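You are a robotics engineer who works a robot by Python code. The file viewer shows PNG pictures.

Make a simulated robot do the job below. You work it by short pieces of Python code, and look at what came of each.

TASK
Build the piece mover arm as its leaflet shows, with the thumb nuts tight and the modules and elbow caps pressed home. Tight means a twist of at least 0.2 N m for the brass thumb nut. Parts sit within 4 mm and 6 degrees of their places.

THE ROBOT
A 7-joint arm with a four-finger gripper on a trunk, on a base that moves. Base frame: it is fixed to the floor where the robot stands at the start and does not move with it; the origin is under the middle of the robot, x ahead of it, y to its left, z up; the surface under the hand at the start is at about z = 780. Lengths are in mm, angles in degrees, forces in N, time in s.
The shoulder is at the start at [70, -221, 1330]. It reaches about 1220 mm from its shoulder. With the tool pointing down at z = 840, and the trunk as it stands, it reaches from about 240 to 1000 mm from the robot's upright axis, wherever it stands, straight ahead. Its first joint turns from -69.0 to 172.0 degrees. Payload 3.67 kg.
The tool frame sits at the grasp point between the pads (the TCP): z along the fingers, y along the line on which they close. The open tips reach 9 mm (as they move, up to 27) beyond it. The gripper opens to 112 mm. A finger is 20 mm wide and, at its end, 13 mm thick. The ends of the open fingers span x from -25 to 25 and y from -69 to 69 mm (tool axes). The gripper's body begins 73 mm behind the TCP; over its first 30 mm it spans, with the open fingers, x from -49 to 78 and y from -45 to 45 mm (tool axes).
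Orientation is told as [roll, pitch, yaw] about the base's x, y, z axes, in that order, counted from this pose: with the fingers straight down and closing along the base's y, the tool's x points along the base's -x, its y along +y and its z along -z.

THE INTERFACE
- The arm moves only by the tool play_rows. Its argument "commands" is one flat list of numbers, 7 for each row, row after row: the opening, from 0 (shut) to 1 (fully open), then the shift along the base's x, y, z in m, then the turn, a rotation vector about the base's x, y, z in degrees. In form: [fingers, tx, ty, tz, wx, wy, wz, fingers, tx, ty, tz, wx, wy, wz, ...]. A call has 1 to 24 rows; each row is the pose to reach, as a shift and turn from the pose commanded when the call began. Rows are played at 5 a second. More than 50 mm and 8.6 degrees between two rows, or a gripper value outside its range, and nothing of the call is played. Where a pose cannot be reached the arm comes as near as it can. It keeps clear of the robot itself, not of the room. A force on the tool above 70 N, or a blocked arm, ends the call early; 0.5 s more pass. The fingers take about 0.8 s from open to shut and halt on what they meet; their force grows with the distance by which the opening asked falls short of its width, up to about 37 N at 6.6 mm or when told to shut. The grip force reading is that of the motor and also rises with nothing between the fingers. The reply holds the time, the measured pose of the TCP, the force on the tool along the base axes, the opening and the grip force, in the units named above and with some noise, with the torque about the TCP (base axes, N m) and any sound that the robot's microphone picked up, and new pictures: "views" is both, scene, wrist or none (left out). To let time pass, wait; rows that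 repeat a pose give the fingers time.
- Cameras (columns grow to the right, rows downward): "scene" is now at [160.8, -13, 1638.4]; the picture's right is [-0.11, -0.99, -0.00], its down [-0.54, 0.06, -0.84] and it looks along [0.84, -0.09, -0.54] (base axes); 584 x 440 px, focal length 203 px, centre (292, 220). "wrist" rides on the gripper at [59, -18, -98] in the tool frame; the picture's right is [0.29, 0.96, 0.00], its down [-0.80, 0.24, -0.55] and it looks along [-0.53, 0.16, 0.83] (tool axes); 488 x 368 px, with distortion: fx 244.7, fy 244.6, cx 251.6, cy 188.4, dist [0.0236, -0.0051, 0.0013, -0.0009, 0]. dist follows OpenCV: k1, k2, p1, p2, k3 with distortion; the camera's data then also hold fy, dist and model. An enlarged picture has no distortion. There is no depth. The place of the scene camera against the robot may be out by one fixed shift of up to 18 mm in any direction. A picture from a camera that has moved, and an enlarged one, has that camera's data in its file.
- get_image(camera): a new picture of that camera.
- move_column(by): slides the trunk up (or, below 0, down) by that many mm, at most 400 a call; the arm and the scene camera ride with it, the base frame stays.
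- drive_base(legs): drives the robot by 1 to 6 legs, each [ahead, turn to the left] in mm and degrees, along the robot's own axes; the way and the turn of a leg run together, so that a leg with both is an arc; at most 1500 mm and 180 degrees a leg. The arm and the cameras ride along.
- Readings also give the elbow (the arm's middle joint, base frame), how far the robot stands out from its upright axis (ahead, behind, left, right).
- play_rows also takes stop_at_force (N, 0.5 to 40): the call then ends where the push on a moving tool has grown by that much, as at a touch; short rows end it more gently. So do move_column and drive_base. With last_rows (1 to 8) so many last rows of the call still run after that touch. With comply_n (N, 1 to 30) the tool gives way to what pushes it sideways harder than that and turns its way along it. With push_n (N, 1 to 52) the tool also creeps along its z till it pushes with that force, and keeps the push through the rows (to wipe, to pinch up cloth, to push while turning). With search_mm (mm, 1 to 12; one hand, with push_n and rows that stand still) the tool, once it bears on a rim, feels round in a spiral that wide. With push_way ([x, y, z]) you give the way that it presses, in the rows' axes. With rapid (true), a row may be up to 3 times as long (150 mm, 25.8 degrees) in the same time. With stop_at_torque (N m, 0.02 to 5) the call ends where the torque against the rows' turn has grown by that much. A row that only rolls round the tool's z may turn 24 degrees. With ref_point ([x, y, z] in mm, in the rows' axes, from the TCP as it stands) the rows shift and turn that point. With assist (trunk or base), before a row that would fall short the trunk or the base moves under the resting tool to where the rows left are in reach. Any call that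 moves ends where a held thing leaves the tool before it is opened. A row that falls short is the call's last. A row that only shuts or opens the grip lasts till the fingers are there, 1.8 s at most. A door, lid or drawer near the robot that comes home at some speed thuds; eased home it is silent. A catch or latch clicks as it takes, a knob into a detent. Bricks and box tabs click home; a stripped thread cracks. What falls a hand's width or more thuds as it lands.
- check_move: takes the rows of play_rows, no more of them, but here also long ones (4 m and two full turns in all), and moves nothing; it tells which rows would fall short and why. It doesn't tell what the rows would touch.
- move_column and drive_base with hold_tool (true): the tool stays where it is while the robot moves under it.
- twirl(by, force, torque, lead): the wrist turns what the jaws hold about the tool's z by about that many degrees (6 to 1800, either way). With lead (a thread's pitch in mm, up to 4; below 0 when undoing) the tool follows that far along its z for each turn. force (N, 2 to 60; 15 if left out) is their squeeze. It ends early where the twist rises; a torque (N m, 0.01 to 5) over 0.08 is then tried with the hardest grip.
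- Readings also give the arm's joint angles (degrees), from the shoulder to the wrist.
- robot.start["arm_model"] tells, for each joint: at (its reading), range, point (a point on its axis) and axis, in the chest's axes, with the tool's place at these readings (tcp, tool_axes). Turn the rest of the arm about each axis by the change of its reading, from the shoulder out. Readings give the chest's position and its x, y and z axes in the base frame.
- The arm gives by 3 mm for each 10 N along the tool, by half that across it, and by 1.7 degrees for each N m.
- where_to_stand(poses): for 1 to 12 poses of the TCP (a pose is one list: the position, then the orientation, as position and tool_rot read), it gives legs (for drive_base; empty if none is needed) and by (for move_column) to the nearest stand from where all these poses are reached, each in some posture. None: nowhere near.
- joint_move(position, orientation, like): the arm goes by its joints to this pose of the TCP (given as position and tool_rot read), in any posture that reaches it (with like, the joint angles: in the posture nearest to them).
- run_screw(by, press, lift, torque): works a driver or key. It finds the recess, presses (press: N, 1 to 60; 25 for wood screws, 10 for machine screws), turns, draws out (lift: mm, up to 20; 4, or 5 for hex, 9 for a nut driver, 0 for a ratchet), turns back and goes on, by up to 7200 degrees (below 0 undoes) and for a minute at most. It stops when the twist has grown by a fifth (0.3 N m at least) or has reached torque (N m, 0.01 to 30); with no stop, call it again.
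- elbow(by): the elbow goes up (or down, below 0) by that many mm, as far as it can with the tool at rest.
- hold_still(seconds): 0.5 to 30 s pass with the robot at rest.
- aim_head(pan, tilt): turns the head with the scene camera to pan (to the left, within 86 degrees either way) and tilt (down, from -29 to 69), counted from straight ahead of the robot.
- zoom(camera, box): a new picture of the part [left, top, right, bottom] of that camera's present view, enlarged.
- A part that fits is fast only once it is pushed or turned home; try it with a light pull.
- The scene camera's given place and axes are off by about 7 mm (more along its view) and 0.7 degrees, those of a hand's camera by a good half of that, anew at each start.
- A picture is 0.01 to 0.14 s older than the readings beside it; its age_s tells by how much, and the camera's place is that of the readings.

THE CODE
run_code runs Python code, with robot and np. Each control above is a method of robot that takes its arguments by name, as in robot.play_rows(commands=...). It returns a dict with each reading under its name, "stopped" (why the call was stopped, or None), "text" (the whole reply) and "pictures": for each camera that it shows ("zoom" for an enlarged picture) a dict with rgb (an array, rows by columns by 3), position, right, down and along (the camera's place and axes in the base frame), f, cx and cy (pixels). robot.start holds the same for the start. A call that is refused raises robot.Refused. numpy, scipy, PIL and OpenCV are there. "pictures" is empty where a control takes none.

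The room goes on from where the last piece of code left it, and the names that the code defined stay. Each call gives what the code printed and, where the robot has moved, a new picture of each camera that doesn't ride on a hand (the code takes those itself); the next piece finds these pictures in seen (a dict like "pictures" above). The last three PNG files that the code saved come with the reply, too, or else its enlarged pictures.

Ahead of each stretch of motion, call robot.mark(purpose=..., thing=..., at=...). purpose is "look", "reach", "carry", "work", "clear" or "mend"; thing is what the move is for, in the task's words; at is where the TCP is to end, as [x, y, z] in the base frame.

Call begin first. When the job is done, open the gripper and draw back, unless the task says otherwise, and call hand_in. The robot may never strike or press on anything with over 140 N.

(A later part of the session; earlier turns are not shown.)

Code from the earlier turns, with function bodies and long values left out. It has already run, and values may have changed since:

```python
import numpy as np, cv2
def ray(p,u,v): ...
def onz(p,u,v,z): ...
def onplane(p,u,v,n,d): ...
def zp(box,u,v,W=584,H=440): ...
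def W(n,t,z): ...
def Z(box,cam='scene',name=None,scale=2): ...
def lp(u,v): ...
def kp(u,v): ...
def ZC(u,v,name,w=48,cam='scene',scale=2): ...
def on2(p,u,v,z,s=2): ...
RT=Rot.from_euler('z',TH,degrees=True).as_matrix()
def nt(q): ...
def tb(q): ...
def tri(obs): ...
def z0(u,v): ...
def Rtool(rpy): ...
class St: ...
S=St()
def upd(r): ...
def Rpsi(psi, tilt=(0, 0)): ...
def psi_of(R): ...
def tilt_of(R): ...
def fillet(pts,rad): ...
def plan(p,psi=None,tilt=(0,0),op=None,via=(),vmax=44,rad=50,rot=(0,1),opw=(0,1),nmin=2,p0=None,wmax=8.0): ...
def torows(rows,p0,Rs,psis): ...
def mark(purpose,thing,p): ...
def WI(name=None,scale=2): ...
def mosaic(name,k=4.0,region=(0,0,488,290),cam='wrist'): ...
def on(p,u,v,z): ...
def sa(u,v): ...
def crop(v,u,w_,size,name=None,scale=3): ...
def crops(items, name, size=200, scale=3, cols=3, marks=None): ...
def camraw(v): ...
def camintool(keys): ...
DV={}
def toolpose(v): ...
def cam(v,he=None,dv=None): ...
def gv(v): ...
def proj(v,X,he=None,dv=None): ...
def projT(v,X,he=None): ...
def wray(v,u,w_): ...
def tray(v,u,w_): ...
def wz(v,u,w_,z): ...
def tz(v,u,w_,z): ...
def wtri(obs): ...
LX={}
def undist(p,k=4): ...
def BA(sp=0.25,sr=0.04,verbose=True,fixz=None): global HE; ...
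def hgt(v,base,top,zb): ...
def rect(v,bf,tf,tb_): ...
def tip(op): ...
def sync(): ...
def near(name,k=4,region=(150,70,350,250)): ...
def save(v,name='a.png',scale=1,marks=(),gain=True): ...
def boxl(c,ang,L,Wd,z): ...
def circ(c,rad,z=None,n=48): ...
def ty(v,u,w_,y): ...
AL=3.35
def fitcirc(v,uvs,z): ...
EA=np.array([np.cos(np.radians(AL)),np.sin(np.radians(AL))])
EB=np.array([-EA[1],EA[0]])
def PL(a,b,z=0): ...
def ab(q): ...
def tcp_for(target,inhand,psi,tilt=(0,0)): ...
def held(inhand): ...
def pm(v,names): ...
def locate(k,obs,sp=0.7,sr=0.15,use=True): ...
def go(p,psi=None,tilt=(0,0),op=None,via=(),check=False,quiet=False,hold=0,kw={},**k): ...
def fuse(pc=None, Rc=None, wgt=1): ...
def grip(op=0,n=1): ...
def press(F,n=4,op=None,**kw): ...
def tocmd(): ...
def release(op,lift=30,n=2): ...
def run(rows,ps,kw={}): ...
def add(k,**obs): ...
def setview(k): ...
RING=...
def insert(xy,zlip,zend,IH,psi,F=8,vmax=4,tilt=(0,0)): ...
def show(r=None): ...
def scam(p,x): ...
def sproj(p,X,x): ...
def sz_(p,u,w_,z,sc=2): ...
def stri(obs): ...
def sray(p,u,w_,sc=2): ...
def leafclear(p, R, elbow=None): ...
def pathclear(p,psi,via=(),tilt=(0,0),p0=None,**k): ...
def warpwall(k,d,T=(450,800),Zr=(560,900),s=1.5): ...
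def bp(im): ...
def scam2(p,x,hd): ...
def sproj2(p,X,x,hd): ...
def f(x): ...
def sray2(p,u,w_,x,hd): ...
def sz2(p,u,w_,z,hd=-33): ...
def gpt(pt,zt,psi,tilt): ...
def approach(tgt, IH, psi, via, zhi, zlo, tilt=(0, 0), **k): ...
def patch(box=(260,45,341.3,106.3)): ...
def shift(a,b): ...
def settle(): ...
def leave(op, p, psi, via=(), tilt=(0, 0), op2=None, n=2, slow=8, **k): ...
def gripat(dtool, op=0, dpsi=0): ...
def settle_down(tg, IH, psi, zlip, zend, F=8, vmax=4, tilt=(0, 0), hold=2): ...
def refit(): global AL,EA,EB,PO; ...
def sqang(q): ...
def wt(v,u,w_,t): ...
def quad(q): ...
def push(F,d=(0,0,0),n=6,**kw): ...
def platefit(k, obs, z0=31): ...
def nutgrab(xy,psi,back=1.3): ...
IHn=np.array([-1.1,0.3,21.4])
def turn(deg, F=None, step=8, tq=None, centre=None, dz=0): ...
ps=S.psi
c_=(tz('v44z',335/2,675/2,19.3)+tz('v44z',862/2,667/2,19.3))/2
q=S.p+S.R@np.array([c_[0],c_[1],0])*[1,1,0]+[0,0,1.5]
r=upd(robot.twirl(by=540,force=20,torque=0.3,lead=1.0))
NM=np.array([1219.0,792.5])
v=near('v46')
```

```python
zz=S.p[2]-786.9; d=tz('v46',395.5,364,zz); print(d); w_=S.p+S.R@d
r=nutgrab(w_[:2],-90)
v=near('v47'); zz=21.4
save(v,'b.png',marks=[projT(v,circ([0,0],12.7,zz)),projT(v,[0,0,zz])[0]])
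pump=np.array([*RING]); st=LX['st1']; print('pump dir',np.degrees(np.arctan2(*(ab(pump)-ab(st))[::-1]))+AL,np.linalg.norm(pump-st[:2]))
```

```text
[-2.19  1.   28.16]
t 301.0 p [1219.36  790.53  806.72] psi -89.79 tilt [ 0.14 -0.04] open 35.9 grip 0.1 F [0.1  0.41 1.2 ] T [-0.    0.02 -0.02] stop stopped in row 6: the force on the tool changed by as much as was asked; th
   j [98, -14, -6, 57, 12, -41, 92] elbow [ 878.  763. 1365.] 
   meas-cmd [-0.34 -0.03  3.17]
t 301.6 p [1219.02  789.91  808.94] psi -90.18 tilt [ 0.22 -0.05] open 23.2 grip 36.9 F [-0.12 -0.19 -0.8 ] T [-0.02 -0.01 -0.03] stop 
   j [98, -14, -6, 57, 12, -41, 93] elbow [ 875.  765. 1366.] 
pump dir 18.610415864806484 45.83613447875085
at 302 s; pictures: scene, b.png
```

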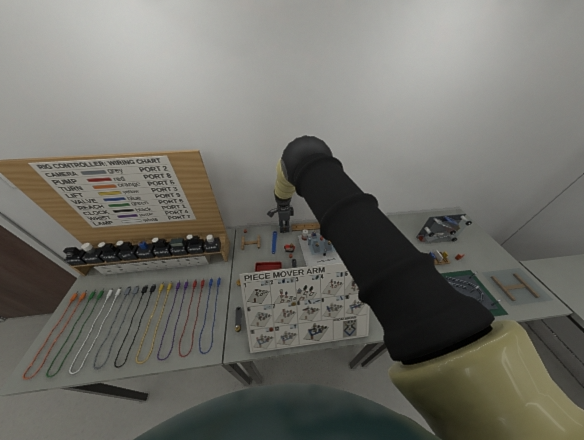

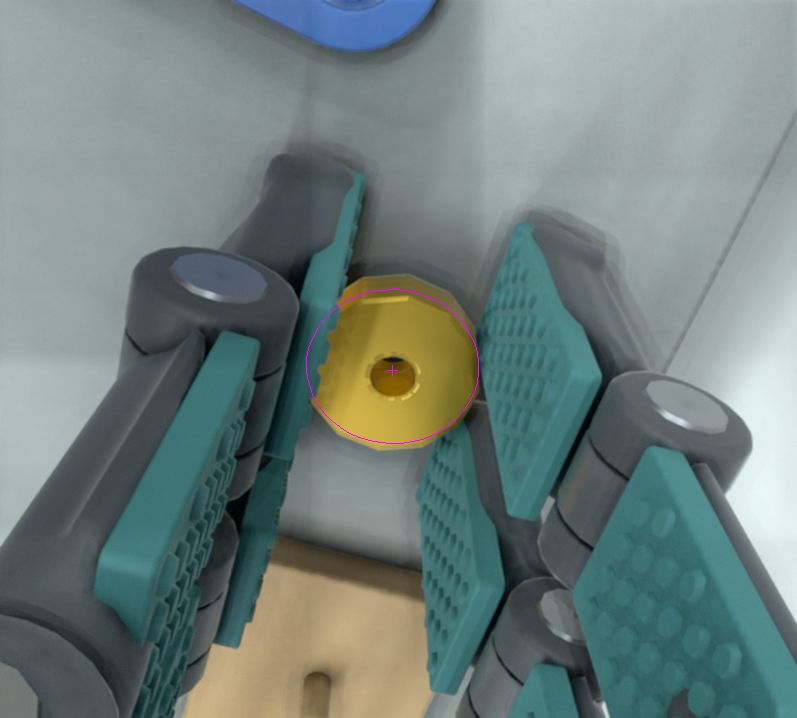

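```python
IH=[-0.6,0.25,29]; PD=18.6; S.psi=-90
mark('carry','second thumb nut',[st[0],st[1],861])
approach(st,IH,PD+26,[[1205,790,897],[st[0]+2,st[1]+2,897]],853,844.5,rad=25,rot=(0.2,0.9))
settle()
v=near('v48',region=(60,0,440,250)); save(v,marks=pm('v48',['st1','st2','st3','vsb_FL','m1b_FL','plBL','P','Rr','lk1s','capM','m2b_FL']))
```

```text
t 307.4 p [1097.55  675.94  874.44] psi 44.88 tilt [ 0.26 -0.19] open 23.2 grip 36.7 F [ 0.26  0.15 -0.7 ] T [ 0.02 -0.02  0.01] stop 
   j [113, 9, 16, 89, -37, -30, -16] elbow [ 853.  564. 1496.] 
   meas-cmd [ 1.92 -0.75  0.94]
at 308 s; pictures: scene, a.png
```

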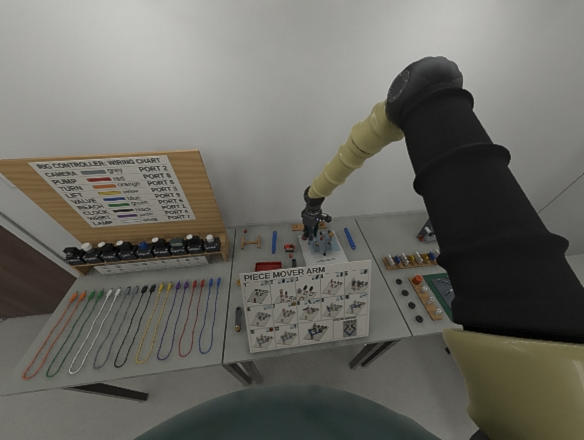

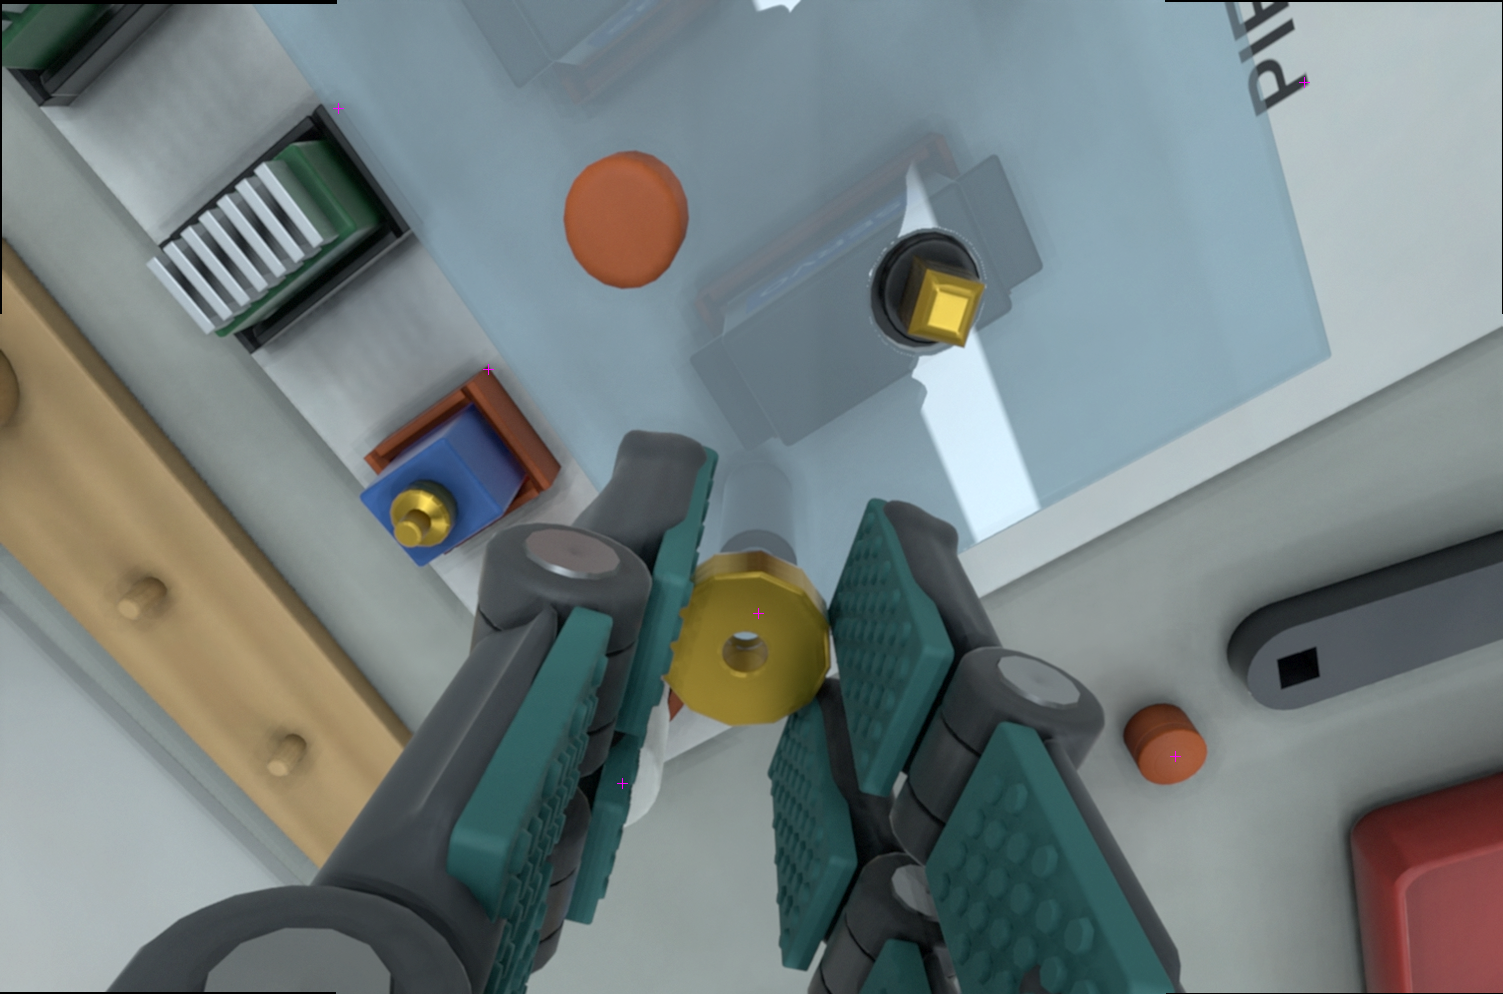

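```python
def off(k,da,db,z=None): 
    q=LX[k].copy(); q[:2]+=da*EA+db*EB
    if z: q[2]=z
    return q
ZP=float(LX['skLb'][2])
LX['m1_BH']=off('m1_BL',0,20.5); LX['m2_BH']=off('m2_BL',0,20.5); LX['vsb_FH']=off('vsb_FL',0,22.6); LX['vs_BL']=off('vs_BH',0,-22.6)
est=S.p.copy()
locate('v48',[('P',1305,73),('vsb_FL',486,368),('vsb_FH',561,469),('vs_BL',364,457),('m1_BH',251,352),('m2_BH',43,106),('capM',1171,753)],sp=1.0)
print(est,held(IH),st)
PSI=PD+26
r=settle_down(st,IH,PSI,842.5,829,F=3.5,vmax=2.2,hold=2)
v=near('v49'); save(v,marks=[proj(v,st)[0]])
```

```text
dv [-0.06  0.87  0.2  -0.02 -0.09 -0.05] res [[-1.4, 3.3], [-0.0, -2.8], [-0.3, -3.0], [1.2, 1.1], [1.4, 1.7], [-2.8, -0.7], [4.4, -0.1]] p [1097.43  676.89  873.77] psi 44.82 tilt [ 0.28 -0.27]
[1096.94  676.21  874.2 ] [1097.82  677.63  844.78] [1095.87  677.29  840.81]
t 309.5 p [1095.29  675.94  871.31] psi 44.36 tilt [-0.19 -0.18] open 23.2 grip 36.8 F [1.13 0.45 0.5 ] T [ 0.07 -0.03 -0.01] stop stopped in row 5: the force on the tool changed by as much as was asked; th
   j [113, 9, 15, 89, -37, -30, -15] elbow [ 852.  568. 1494.] 
   meas-cmd [-0.33 -0.75 13.31]
   held at [1095.63  676.44  842.31]
at 309 s; pictures: scene, a.png
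```

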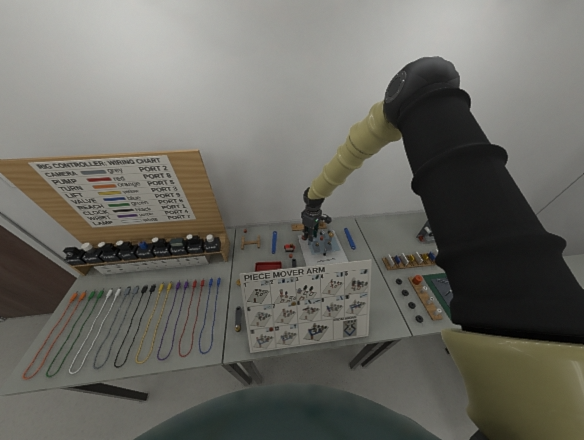

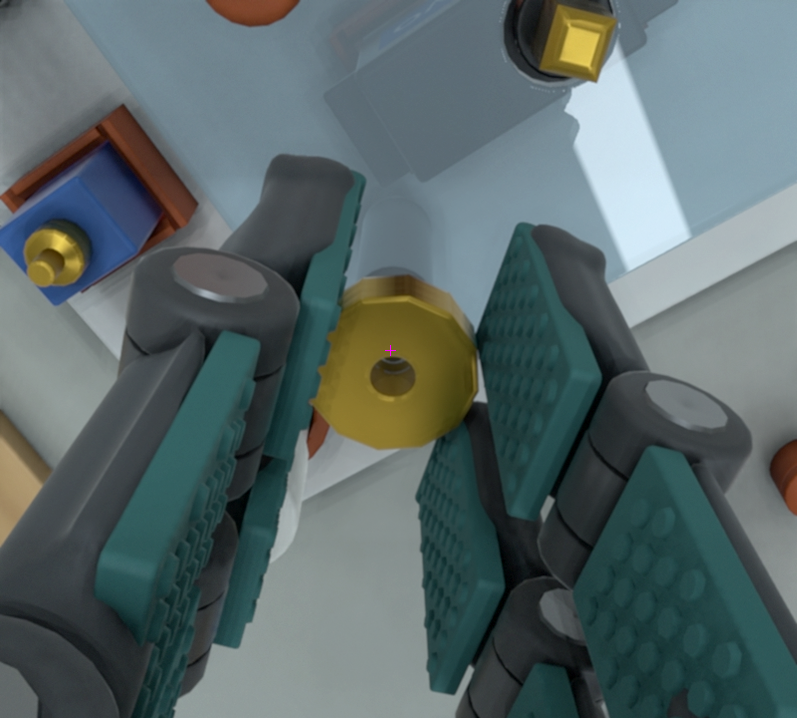

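```python
z=mosaic('v49z',k=6,region=(205,120,286,181))
u=projT(z,IHn)[0]
crops([('v49z',*u),('v49z',*u)],'a.png',size=120,scale=5,marks=[[],[projT(z,circ(IHn,3.4)),projT(z,circ(IHn,3.0,30.4)),projT(z,circ(IHn,2.1,30.4))]])
LX['shL']=wz('v48',947,314,843.5); 
locate('v49',[('vsb_FL',123,104),('vsb_FH',199,204),('vs_BL',0,197),('shL',580,48)],use=False,sp=1.0)
```

```text
dv [ 0.45  0.31  0.14 -0.04 -0.   -0.02] res [[-1.0, -0.8], [-0.5, -0.3], [1.0, 0.5], [0.2, 0.5]] p [1095.44  677.09  870.86] psi 44.31 tilt [-0.21 -0.15]
at 309 s; pictures: a.png
```

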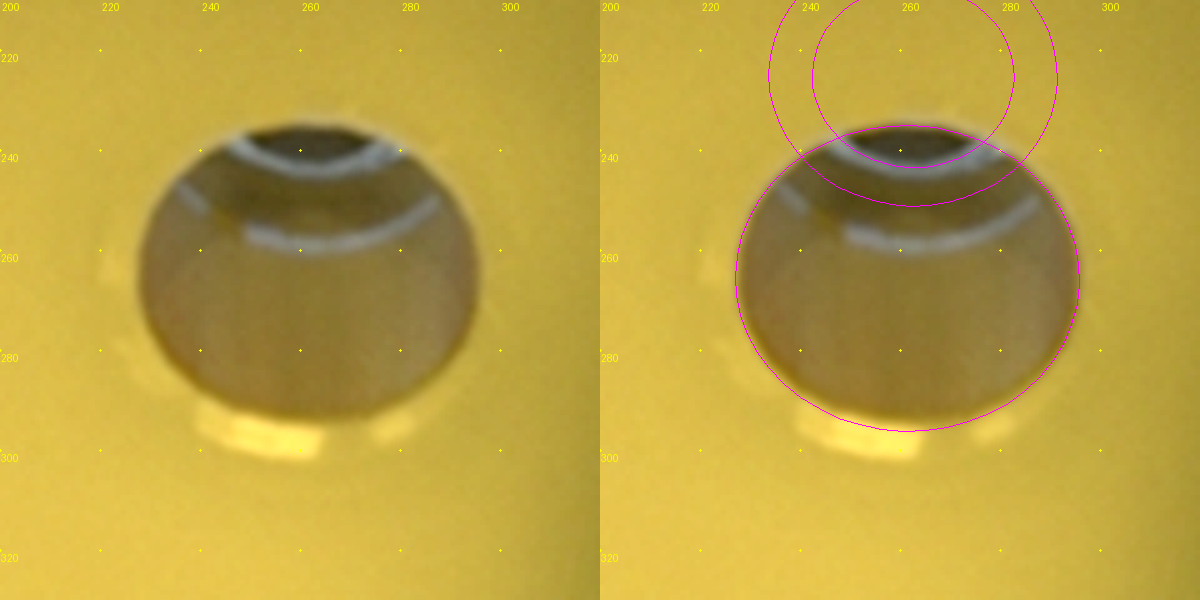

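```python
mark('work','second thumb nut',[st[0],st[1],859]); IH=[-0.9,0.3,30.4]
r=push(3,(0,0,0),n=10)
```

```text
t 311.6 p [1094.74  675.98  871.23] psi 44.38 tilt [-0.27 -0.25] open 23.2 grip 36.6 F [1.73 1.39 3.2 ] T [ 0.05 -0.05  0.01] stop 
   j [113, 9, 15, 89, -37, -30, -15] elbow [ 852.  572. 1494.] {'mean force': [2.62, -0.38, 2.5]}
   held at [1095.3   676.68  840.83]
at 312 s; pictures: scene
```

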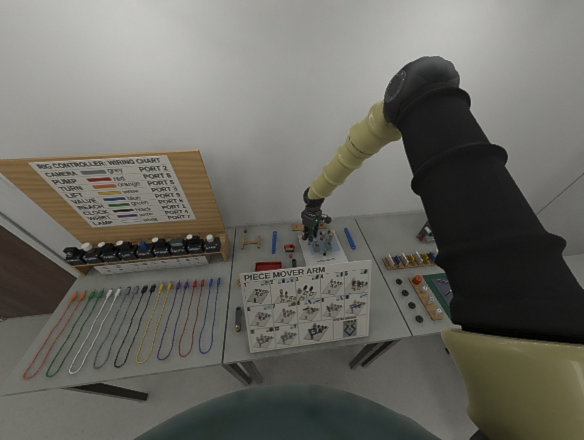

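```python
r=push(2.5,(0.75,0.5,0),n=12)
```

```text
t 314.4 p [1095.12  677.2   862.88] psi 44.43 tilt [-0.24 -0.11] open 23.2 grip 37.0 F [-0.81  1.73 -0.1 ] T [0.03 0.05 0.02] stop 
   j [112, 8, 15, 89, -37, -29, -15] elbow [ 854.  571. 1489.] {'mean force': [1.09, 0.81, 0.21]}
   held at [1095.62  677.91  832.48]
at 314 s; pictures: scene
```

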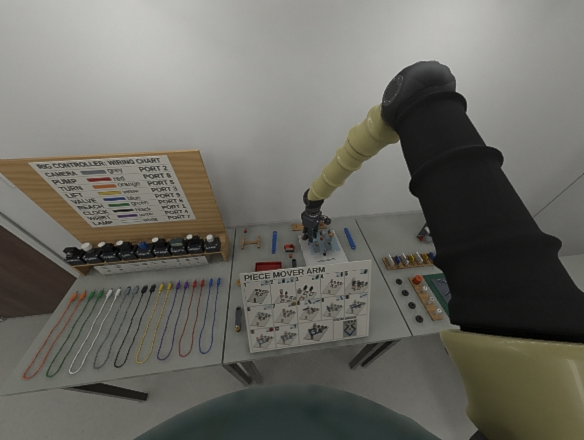

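```python
IH=[-0.3,0.15,30.4]; S.psi=psi_of(S.R)
r=turn(-52,F=3,tq=0.2)
v=near('v50',region=(130,70,370,270)); save(v,marks=[proj(v,st)[0],proj(v,circ(RING,13.1,838.8))])
```

```text
t 316.2 p [1095.2   677.08  863.03] psi -7.66 tilt [-0.05  0.03] open 23.2 grip 36.6 F [ 1.27 -0.17  3.3 ] T [-0.04  0.05  0.04] stop 
   j [113, 1, 7, 88, -16, -26, 21] elbow [ 858.  629. 1502.] 
   held at [1095.5   677.16  832.63]
at 316 s; pictures: scene, a.png
```

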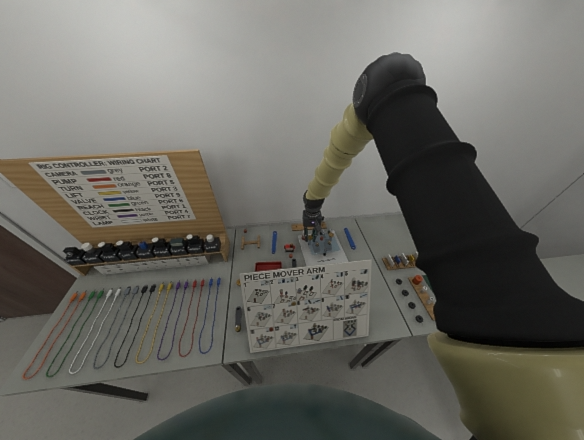

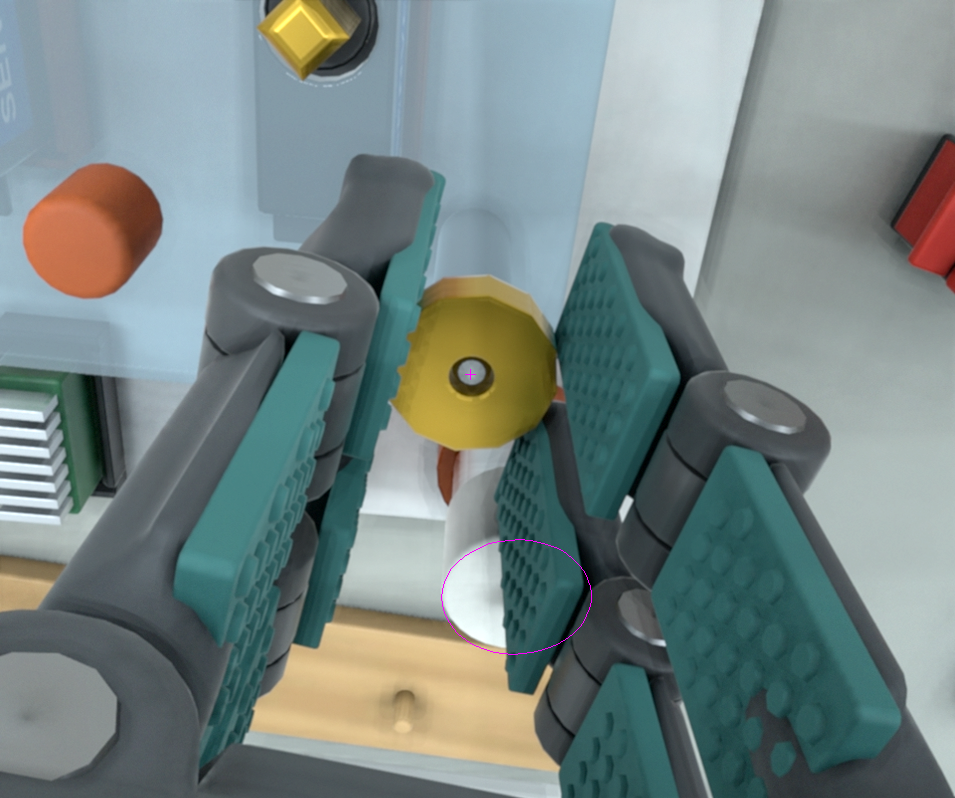

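```python
d=tz('v50',471.5,372,22.2); print(d)
tocmd(); ps=psi_of(S.R); S.psi=ps
q=S.rest+S.R@np.array([d[0],d[1],0]); q[2]=860.4
r=run([(23.2*0,S.rest,ps,(0,0)),(31,S.rest,ps,(0,0)),(31,q,ps,(0,0)),(31,q,PD-26,(0,0))],ps)
def stroke(sw=52,tq=0.12,gr=17.0,op=31,fw=3):
    back=[op/112,0,0,0,0,0,0]
    for k in (1,2,3,3): back+=[op/112,0,0,0,0,0,S.back*k/3]
    back+=[gr/112,0,0,0,0,0,S.back]
    r0=robot.play_rows(commands=[float(x) for x in back])
    if r0['stopped']: return r0,r0
    rows=[]
    for k in range(1,fw+1): rows+=[gr/112,0,0,0,0,0,-sw*k/fw]
    rows+=rows[-7:]
    r=upd(robot.play_rows(commands=[float(x) for x in rows],stop_at_torque=tq)); S.cop=gr
    S.back=sw
    return r0,r
S.back=52; S.tot=52
for i in range(4):
    r0,r=stroke(); S.tot+=52
    print(r['t'],'back psi %.1f'%psi_of(RT.T@Rtool(r0['tool_rot'])),'open',r0['opening'],r0['gripper_force'],'fw psi %.1f'%psi_of(S.R),S.p,'F',nt(r['contact_force']),'Tz',r['wrist_torque'][2],r['stopped'],r.get('heard'))
    if r['stopped']: break
v=near('v51',region=(130,70,370,270)); save(v,marks=[proj(v,st)[0],proj(v,circ(RING,13.1,838.8))])
```

```text
[-0.66  0.15 22.2 ]
t 317.3 p [1095.74  675.58  858.76] psi -7.47 tilt [-0.01  0.19] open 30.8 grip 0.0 F [ 0.27 -0.07  0.1 ] T [-0.04  0.   -0.01] stop 
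   j [113, 1, 7, 88, -16, -26, 21] elbow [ 859.  632. 1495.] 
   meas-cmd [-0.13 -1.56 -1.64]
320.6 back psi 44.6 open 23.1 28.4 fw psi -7.4 [1095.36  676.24  859.8 ] F [-0.88  0.87  2.  ] Tz -0.01 None None
323.9 back psi 45.0 open 23.1 28.5 fw psi -7.4 [1095.74  677.17  859.6 ] F [-1.25  0.53 -0.1 ] Tz 0.0 None None
327.2 back psi 44.5 open 23.1 28.6 fw psi -7.5 [1095.88  677.14  859.7 ] F [-1.39  1.73  0.6 ] Tz -0.01 None None
330.8 back psi 45.0 open 23.1 28.7 fw psi -7.3 [1096.1   675.99  859.8 ] F [-1.4  -2.71 -0.7 ] Tz 0.02 None None
at 331 s; pictures: scene, a.png
```

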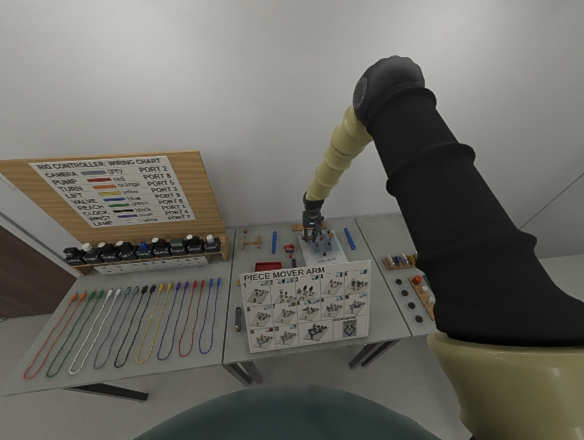

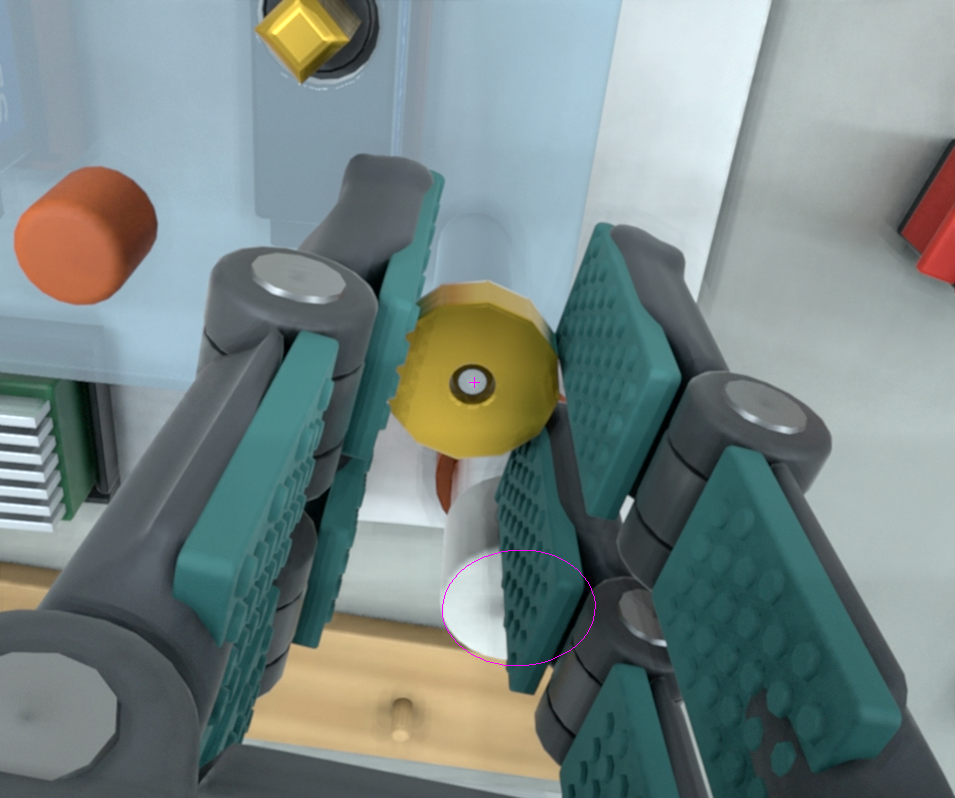

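```python
for i in range(30):
    r0,r=stroke(); S.tot+=52
    if i%4==0 or r['stopped'] or abs(r['wrist_torque'][2])>0.06: print(i,r['t'],'back psi %.1f'%psi_of(RT.T@Rtool(r0['tool_rot'])),'fw psi %.1f'%psi_of(S.R),S.p,'F',nt(r['contact_force']),'Tz',r['wrist_torque'][2],r['stopped'],r.get('heard'))
    if r['stopped']: break
print(S.tot); fuse()
v=near('v52',region=(130,70,370,270)); save(v,marks=[proj(v,st)[0],proj(v,circ(RING,13.1,838.8))])
```

```text
0 334.4 back psi 44.9 fw psi -7.3 [1096.    676.16  860.1 ] F [0.02 3.28 1.2 ] Tz 0.05 None None
4 348.4 back psi 44.6 fw psi -7.2 [1096.12  676.35  859.  ] F [0.55 0.45 0.6 ] Tz 0.01 None None
8 361.5 back psi 44.6 fw psi -7.6 [1094.92  676.79  859.9 ] F [-0.96  0.82  3.8 ] Tz 0.01 None None
12 375.2 back psi 44.6 fw psi -7.5 [1094.33  677.96  859.5 ] F [ 0.56  2.56 -0.8 ] Tz -0.01 None None
16 388.3 back psi 44.9 fw psi -7.2 [1095.24  676.64  860.2 ] F [-1.2   1.03  2.4 ] Tz 0.04 None None
20 401.2 back psi 44.9 fw psi -7.4 [1095.52  676.57  860.5 ] F [-0.24  2.54 -0.8 ] Tz 0.02 None None
22 408.7 back psi 45.0 fw psi -7.2 [1095.4   677.55  860.6 ] F [-1.    0.69 -0.2 ] Tz 0.0 stopped in row 4: the torque grew by the amount asked; the commanded pose is now the measured one None
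1456
at 409 s; pictures: scene, a.png
```

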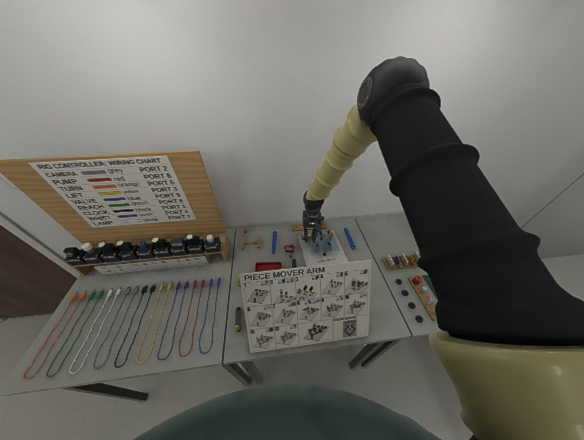

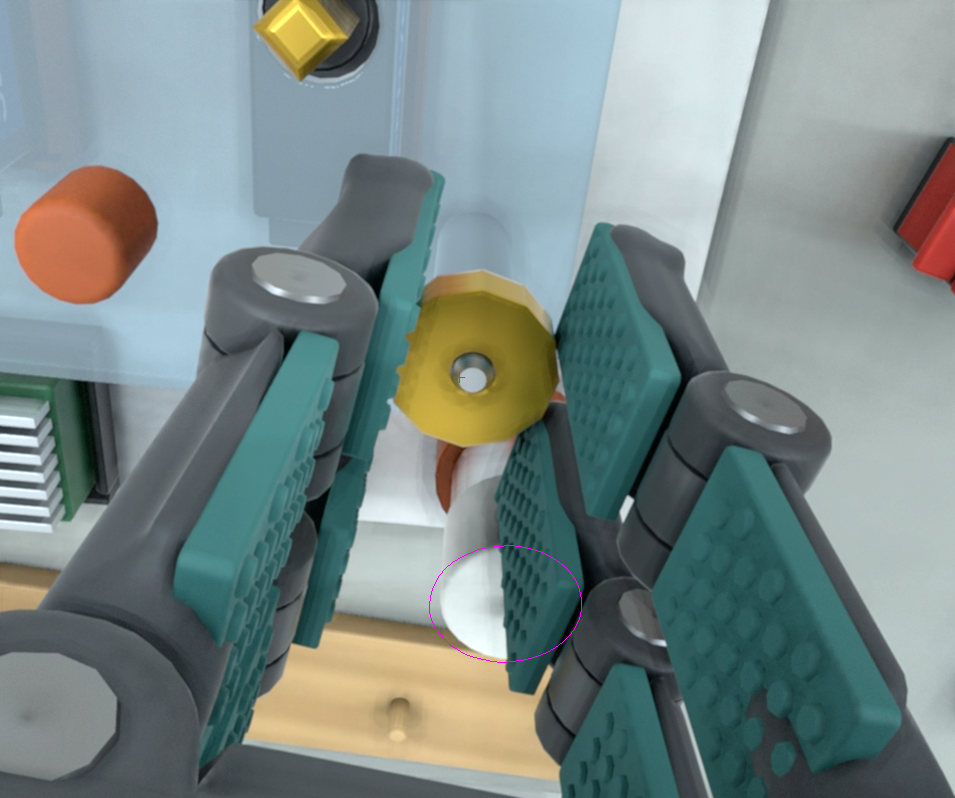

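```python
def tighten(back,sw,tq=0.3,step=3.0,op=31):
    rows=[op/112,0,0,0,0,0,0]
    nb=max(1,int(np.ceil(abs(back)/20)))
    for k in list(range(1,nb+1))+[nb]: rows+=[op/112,0,0,0,0,0,back*k/nb]
    rows+=[0,0,0,0,0,0,back]
    r0=robot.play_rows(commands=[float(x) for x in rows]); print('regrip',r0['opening'],r0['gripper_force'],r0['wrist_torque'],'psi %.1f'%psi_of(RT.T@Rtool(r0['tool_rot'])))
    N=int(sw/step); rows=[]
    for k in range(1,N+1): rows+=[0,0,0,0,0,0,-step*k]
    r=upd(robot.play_rows(commands=[float(x) for x in rows],stop_at_torque=tq)); S.cop=0; fuse(); S.psi=psi_of(S.R); show(); return r
r=tighten(51.5,51)
```

```text
regrip 23.4 36.9 [0.03, 0.01, 0.03] psi 44.3
t 415.3 p [1094.93  677.34  858.25] psi -6.10 tilt [0.11 0.48] open 23.0 grip 36.6 F [-2.9  -1.97  0.6 ] T [0.02 0.01 0.2 ] stop 
   j [112, 2, 8, 88, -19, -27, 22] elbow [ 858.  622. 1495.]
at 415 s; pictures: scene
```

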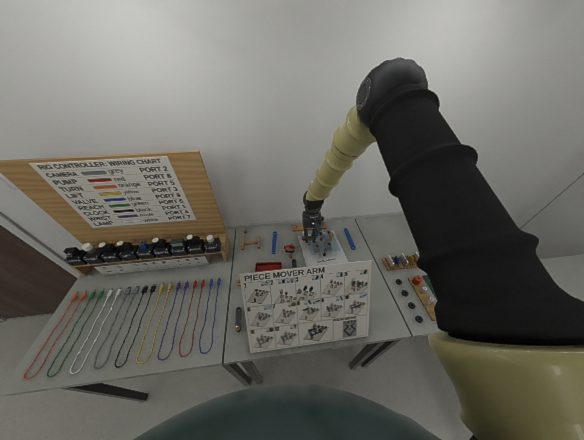

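```python
r=tighten(50.5,48,tq=0.3)
v=near('v53',region=(130,70,370,270)); save(v,marks=[proj(v,st)[0],proj(v,circ(RING,13.1,838.8))])
```

```text
regrip 23.6 36.7 [0.02, 0.06, 0.18] psi 44.3
t 422.1 p [1095.4   677.24  859.54] psi -3.32 tilt [0.35 0.19] open 22.9 grip 36.6 F [-1.1   0.27  1.9 ] T [-0.08  0.01  0.34] stop 
   j [113, 3, 9, 88, -20, -26, 20] elbow [ 861.  618. 1498.]
at 422 s; pictures: scene, a.png
```

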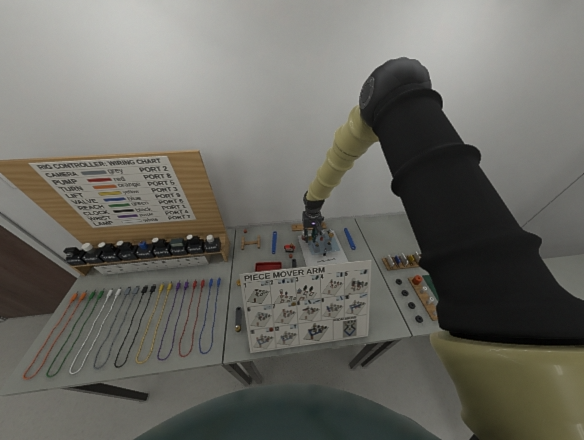

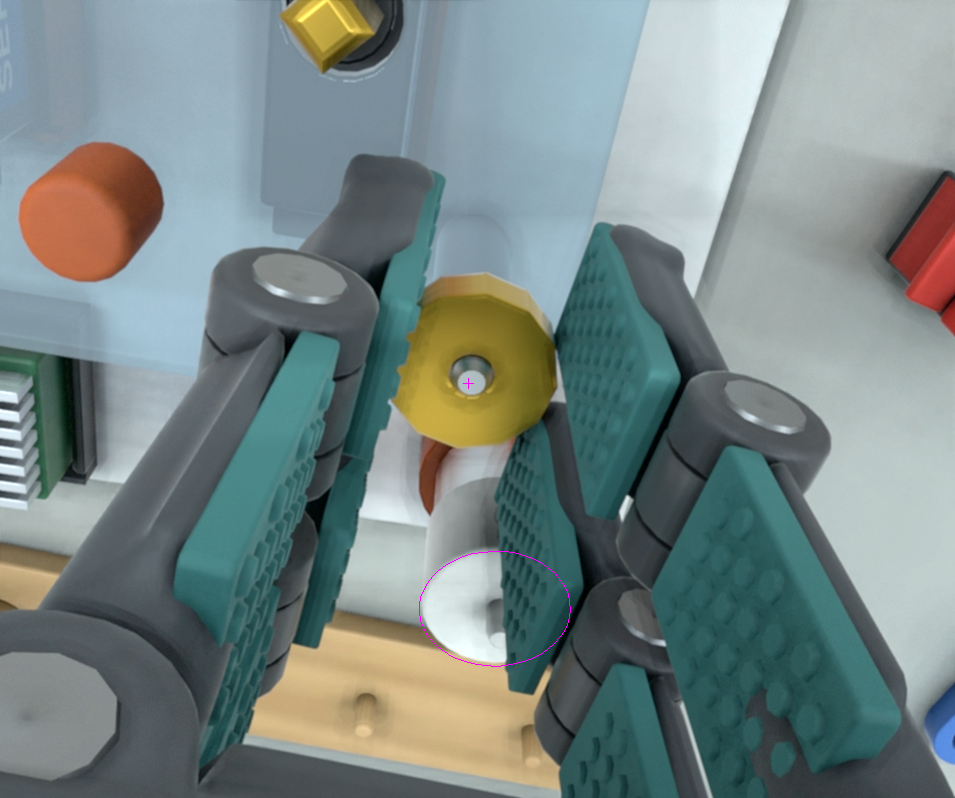

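```python
print('shaft',ab(LX['shL']),np.linalg.norm((LX['shL']-LX['st3'])[:2]))
NL=np.array([933.1,1017.4]); S.p=S.pm.copy()
via=[[*S.p[:2],900],[940,1005,900]]
print(pathclear([*NL,816],0,via,rad=40))
mark('reach','third thumb nut',[*NL,808])
leave(32,[*NL,816],0,via=via,rad=40,op2=36,opw=(0.2,0.7),slow=10)
print(leafclear(S.p,S.R,nt(S.r['elbow'])))
v=near('v54',region=(100,0,400,250)); save(v,marks=[projT(v,circ([0,0],12.7,S.p[2]-786.9))])
```

```text
shaft [-10.    31.03] 45.69068028745265
52.7
t 426.4 p [ 932.68 1017.32  815.93] psi -1.02 tilt [ 0.15 -0.  ] open 36.2 grip 0.0 F [-0.41  0.1  -0.9 ] T [-0.03 -0.02 -0.03] stop 
   j [111, -20, 25, 95, -48, -23, 72] elbow [ 836.  830. 1470.] 
   meas-cmd [-0.42 -0.08 -0.07]
71.03448097963472
at 426 s; pictures: scene, a.png
```

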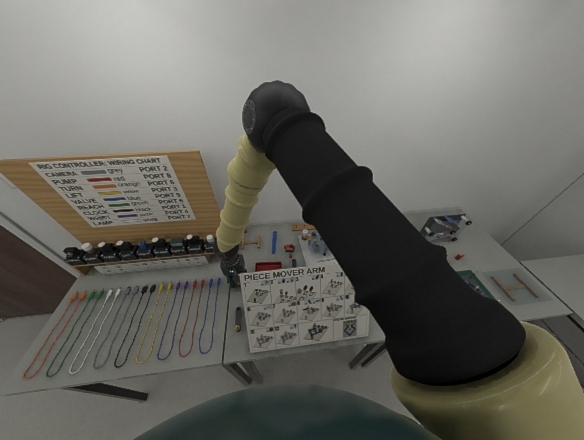

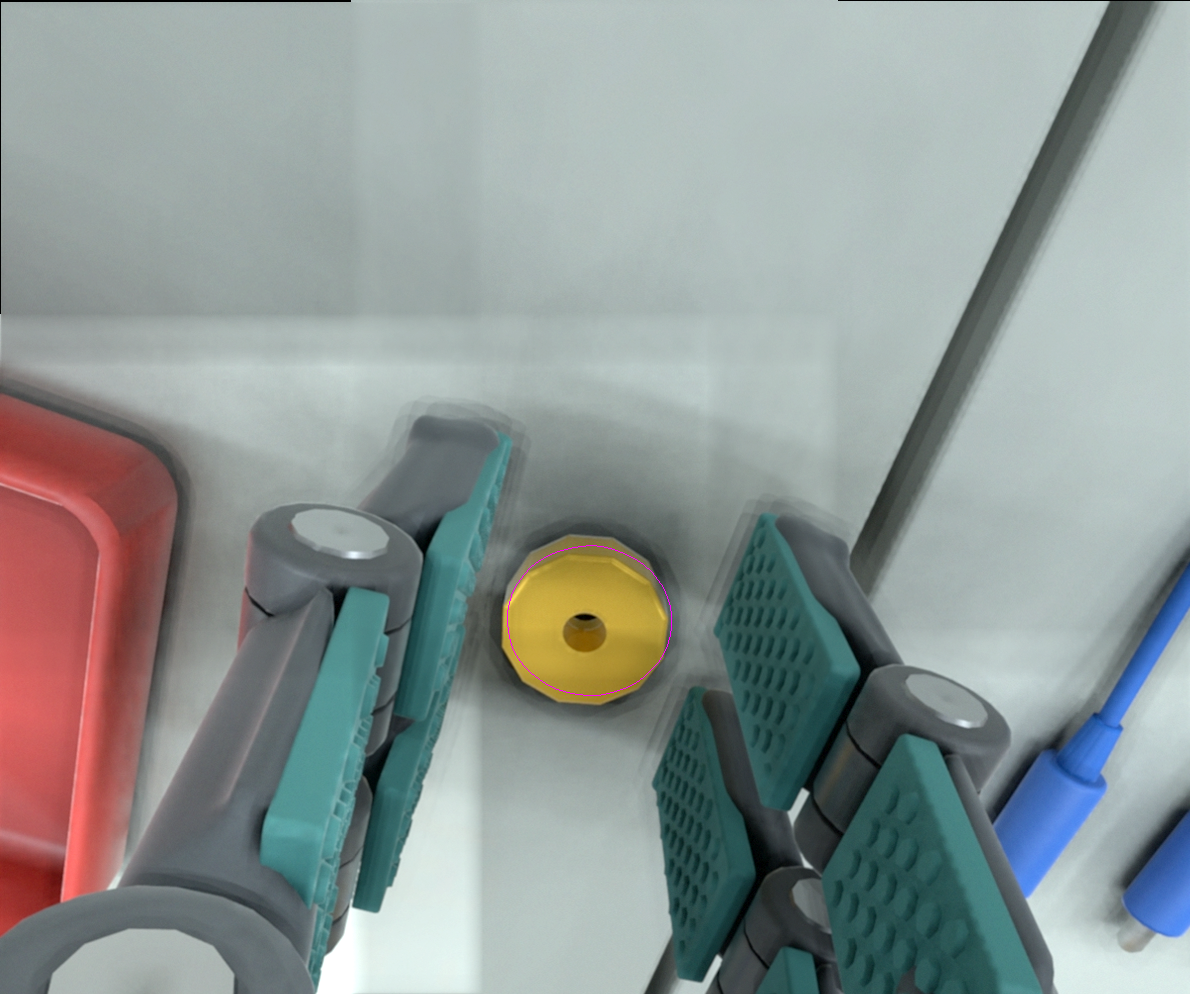

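```python
zz=S.p[2]-786.9; d=tz('v54',584.5,633,zz); print(d); w_=S.p+S.R@d
r=nutgrab(w_[:2],-1)
z=mosaic('v55z',k=6,region=(205,120,286,181)); u=projT(z,IHn)[0]
crops([('v55z',*u)],'b.png',size=120,scale=3,marks=[[projT(z,circ(IHn,3.4))]])
IH=[-0.3,0.1,30.4]; st=LX['st3']; S.psi=-1
mark('carry','third thumb nut',[st[0],st[1],861])
approach(st,IH,80,[[938,1012,897],[st[0],st[1]+3,897]],853,844,rad=30,rot=(0.2,0.9))
settle()
v=near('v56',region=(60,0,440,250)); save(v,marks=pm('v56',['st1','st2','st3','P','Rr','shL','lk2b']))
```

```text
[-1.69 -0.32 29.06]
t 428.3 p [ 933.89 1018.14  807.29] psi -1.02 tilt [-0.33  0.03] open 36.2 grip 0.5 F [-0.33  0.15  1.5 ] T [ 0.05 -0.01  0.04] stop stopped in row 6: the force on the tool changed by as much as was asked; th
   j [108, -16, 28, 94, -58, -27, 78] elbow [ 852.  800. 1450.] 
   meas-cmd [-0.64  1.08  2.83]
t 429.3 p [ 934.74 1016.55  808.74] psi -0.97 tilt [-0.3   0.08] open 22.8 grip 36.7 F [-0.27  0.65  1.1 ] T [-0.01 -0.01  0.02] stop 
   j [108, -15, 29, 94, -60, -28, 79] elbow [ 857.  797. 1448.] 
t 433.5 p [1022.67  618.32  873.6 ] psi 79.68 tilt [ 0.1  -0.01] open 22.8 grip 36.5 F [-0.63  0.09 -0.6 ] T [ 0.02 -0.01  0.02] stop 
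   j [110, 30, 30, 100, -75, -39, -28] elbow [ 798.  397. 1462.] 
   meas-cmd [ 1.11  0.43 -0.8 ]
at 434 s; pictures: scene, b.png, a.png
```

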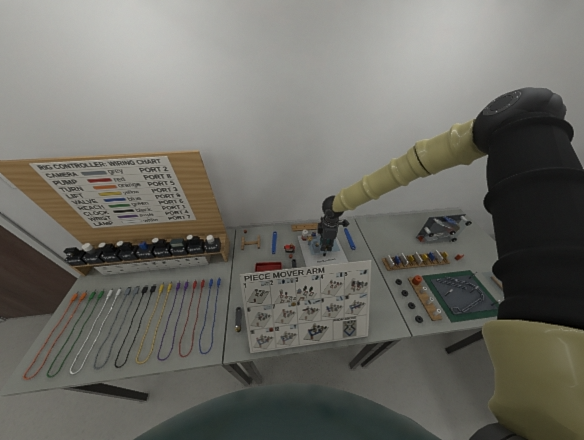

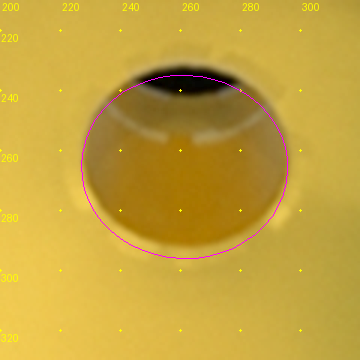

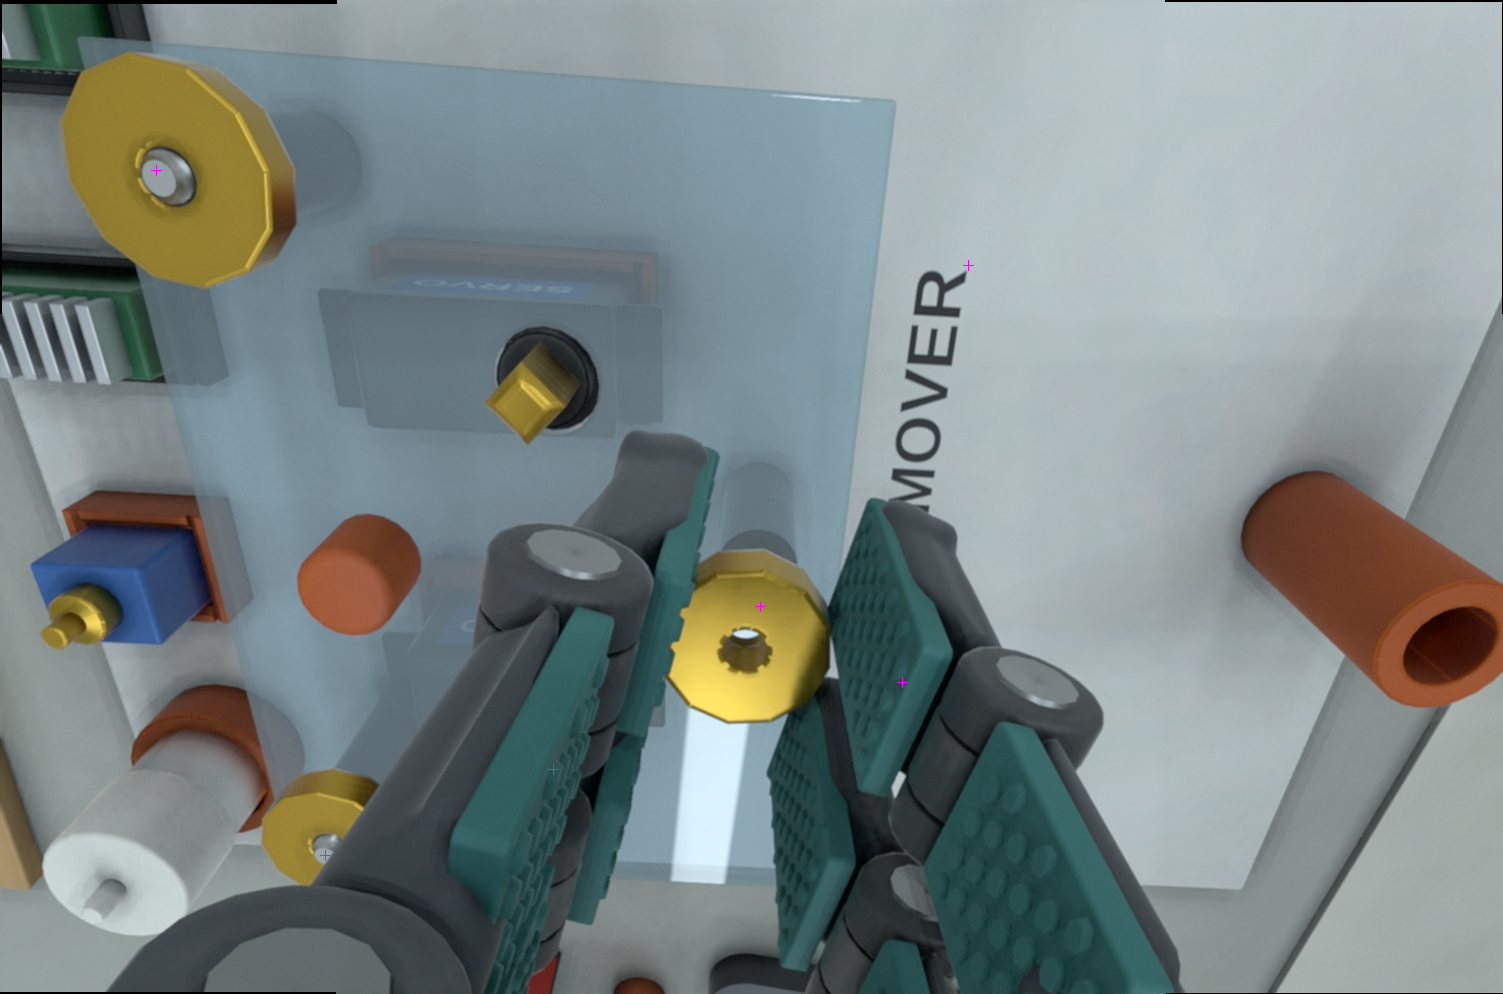

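```python
add('v56',st2=(160,178),st1=(324,855),Rr=(967,271),shR=(522,404),vsb_FL=(227,497),tube=(1450,645),kn2=(346,586))
add('v48',P=(1305,73),vsb_FL=(486,368),shL=(947,314),kn2=(626,219)); add('v50',shL=(298,34),st1=(471.5,372),kn2=(76,245))
add('v45',shR=(749,277),st2=(746,655),kn2=(1075,383),lk2b=(130,515))
BA(0.8,0.12,verbose=False); refit(); est=S.p.copy(); setview('v56'); st=LX['st3']; print(DV['v56'],est,S.p,tilt_of(S.R),held(IH),st,{k:(LX[k],ab(LX[k])) for k in ('shL','shR','kn2')})
r=settle_down(st,IH,80,842.3,829,F=3.5,vmax=2.2,hold=2)
```

```text
HE [ 5.72  0.53 -9.56  0.14  0.01  0.05] sd [0.32 0.23 0.51 0.07 0.08 0.07] fing [24.26  5.34 -0.16] {'v2': (56.2, 25.9), 'v1': (79.6, 21.1), 'v0': (112.1, 9.0)} rms 0.46
v48 [ 0.43  0.3   0.06  0.07  0.06 -0.05] {'kn2': [-3.4, 1.2]}
[1065.19  620.57] 3.4724178938003667 0.29 {'st1': array([34.12, 54.75]), 'st2': array([ 33.7 , -54.66]), 'st3': array([-43.76,   0.22])} 787.0022817490877 800.5549432762239
[-0.47 -0.84  0.8  -0.01 -0.07  0.04] [1022.36  618.2   873.84] [1023.12  618.61  874.21] [ 0.1  -0.09] [1023.12  618.97  843.81] [1021.49  618.14  840.74] {'shL': (array([1053.62,  650.23,  843.91]), array([-9.75, 30.31])), 'shR': (array([1057.36,  590.34,  841.94]), array([ -9.64, -29.7 ])), 'kn2': (array([1085.23,  621.32,  841.45]), array([20.06, -0.46]))}
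t 436.4 p [1020.25  618.72  863.15] psi 80.06 tilt [ 0.2  -0.07] open 22.8 grip 36.2 F [-0.26  0.43 -1.3 ] T [ 0.01 -0.04 -0.04] stop stopped in row 10: the force on the tool changed by as much as was asked; t
   j [109, 30, 30, 100, -76, -39, -28] elbow [ 800.  396. 1452.] 
   meas-cmd [-1.29  0.89  3.75]
   held at [1020.24  619.14  832.75]
at 436 s; pictures: scene
```

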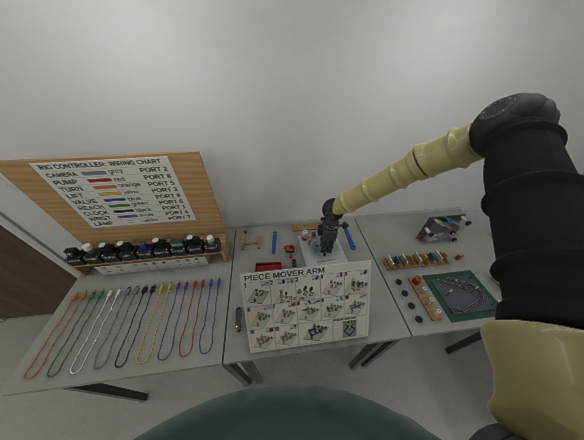

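```python
mark('work','third thumb nut',[st[0],st[1],860]); S.psi=80
r=turn(-160,F=2.5,tq=0.2)
v=near('v57'); save(v,marks=[proj(v,st)[0]])
```

```text
t 440.8 p [1020.37  617.19  862.97] psi -79.91 tilt [ 0.14 -0.31] open 22.8 grip 36.8 F [3.46 0.45 0.6 ] T [-0.01  0.02  0.06] stop 
   j [117, 7, 5, 100, -25, -18, 97] elbow [ 841.  575. 1531.] 
   held at [1020.68  616.99  832.57]
at 441 s; pictures: scene, a.png
```

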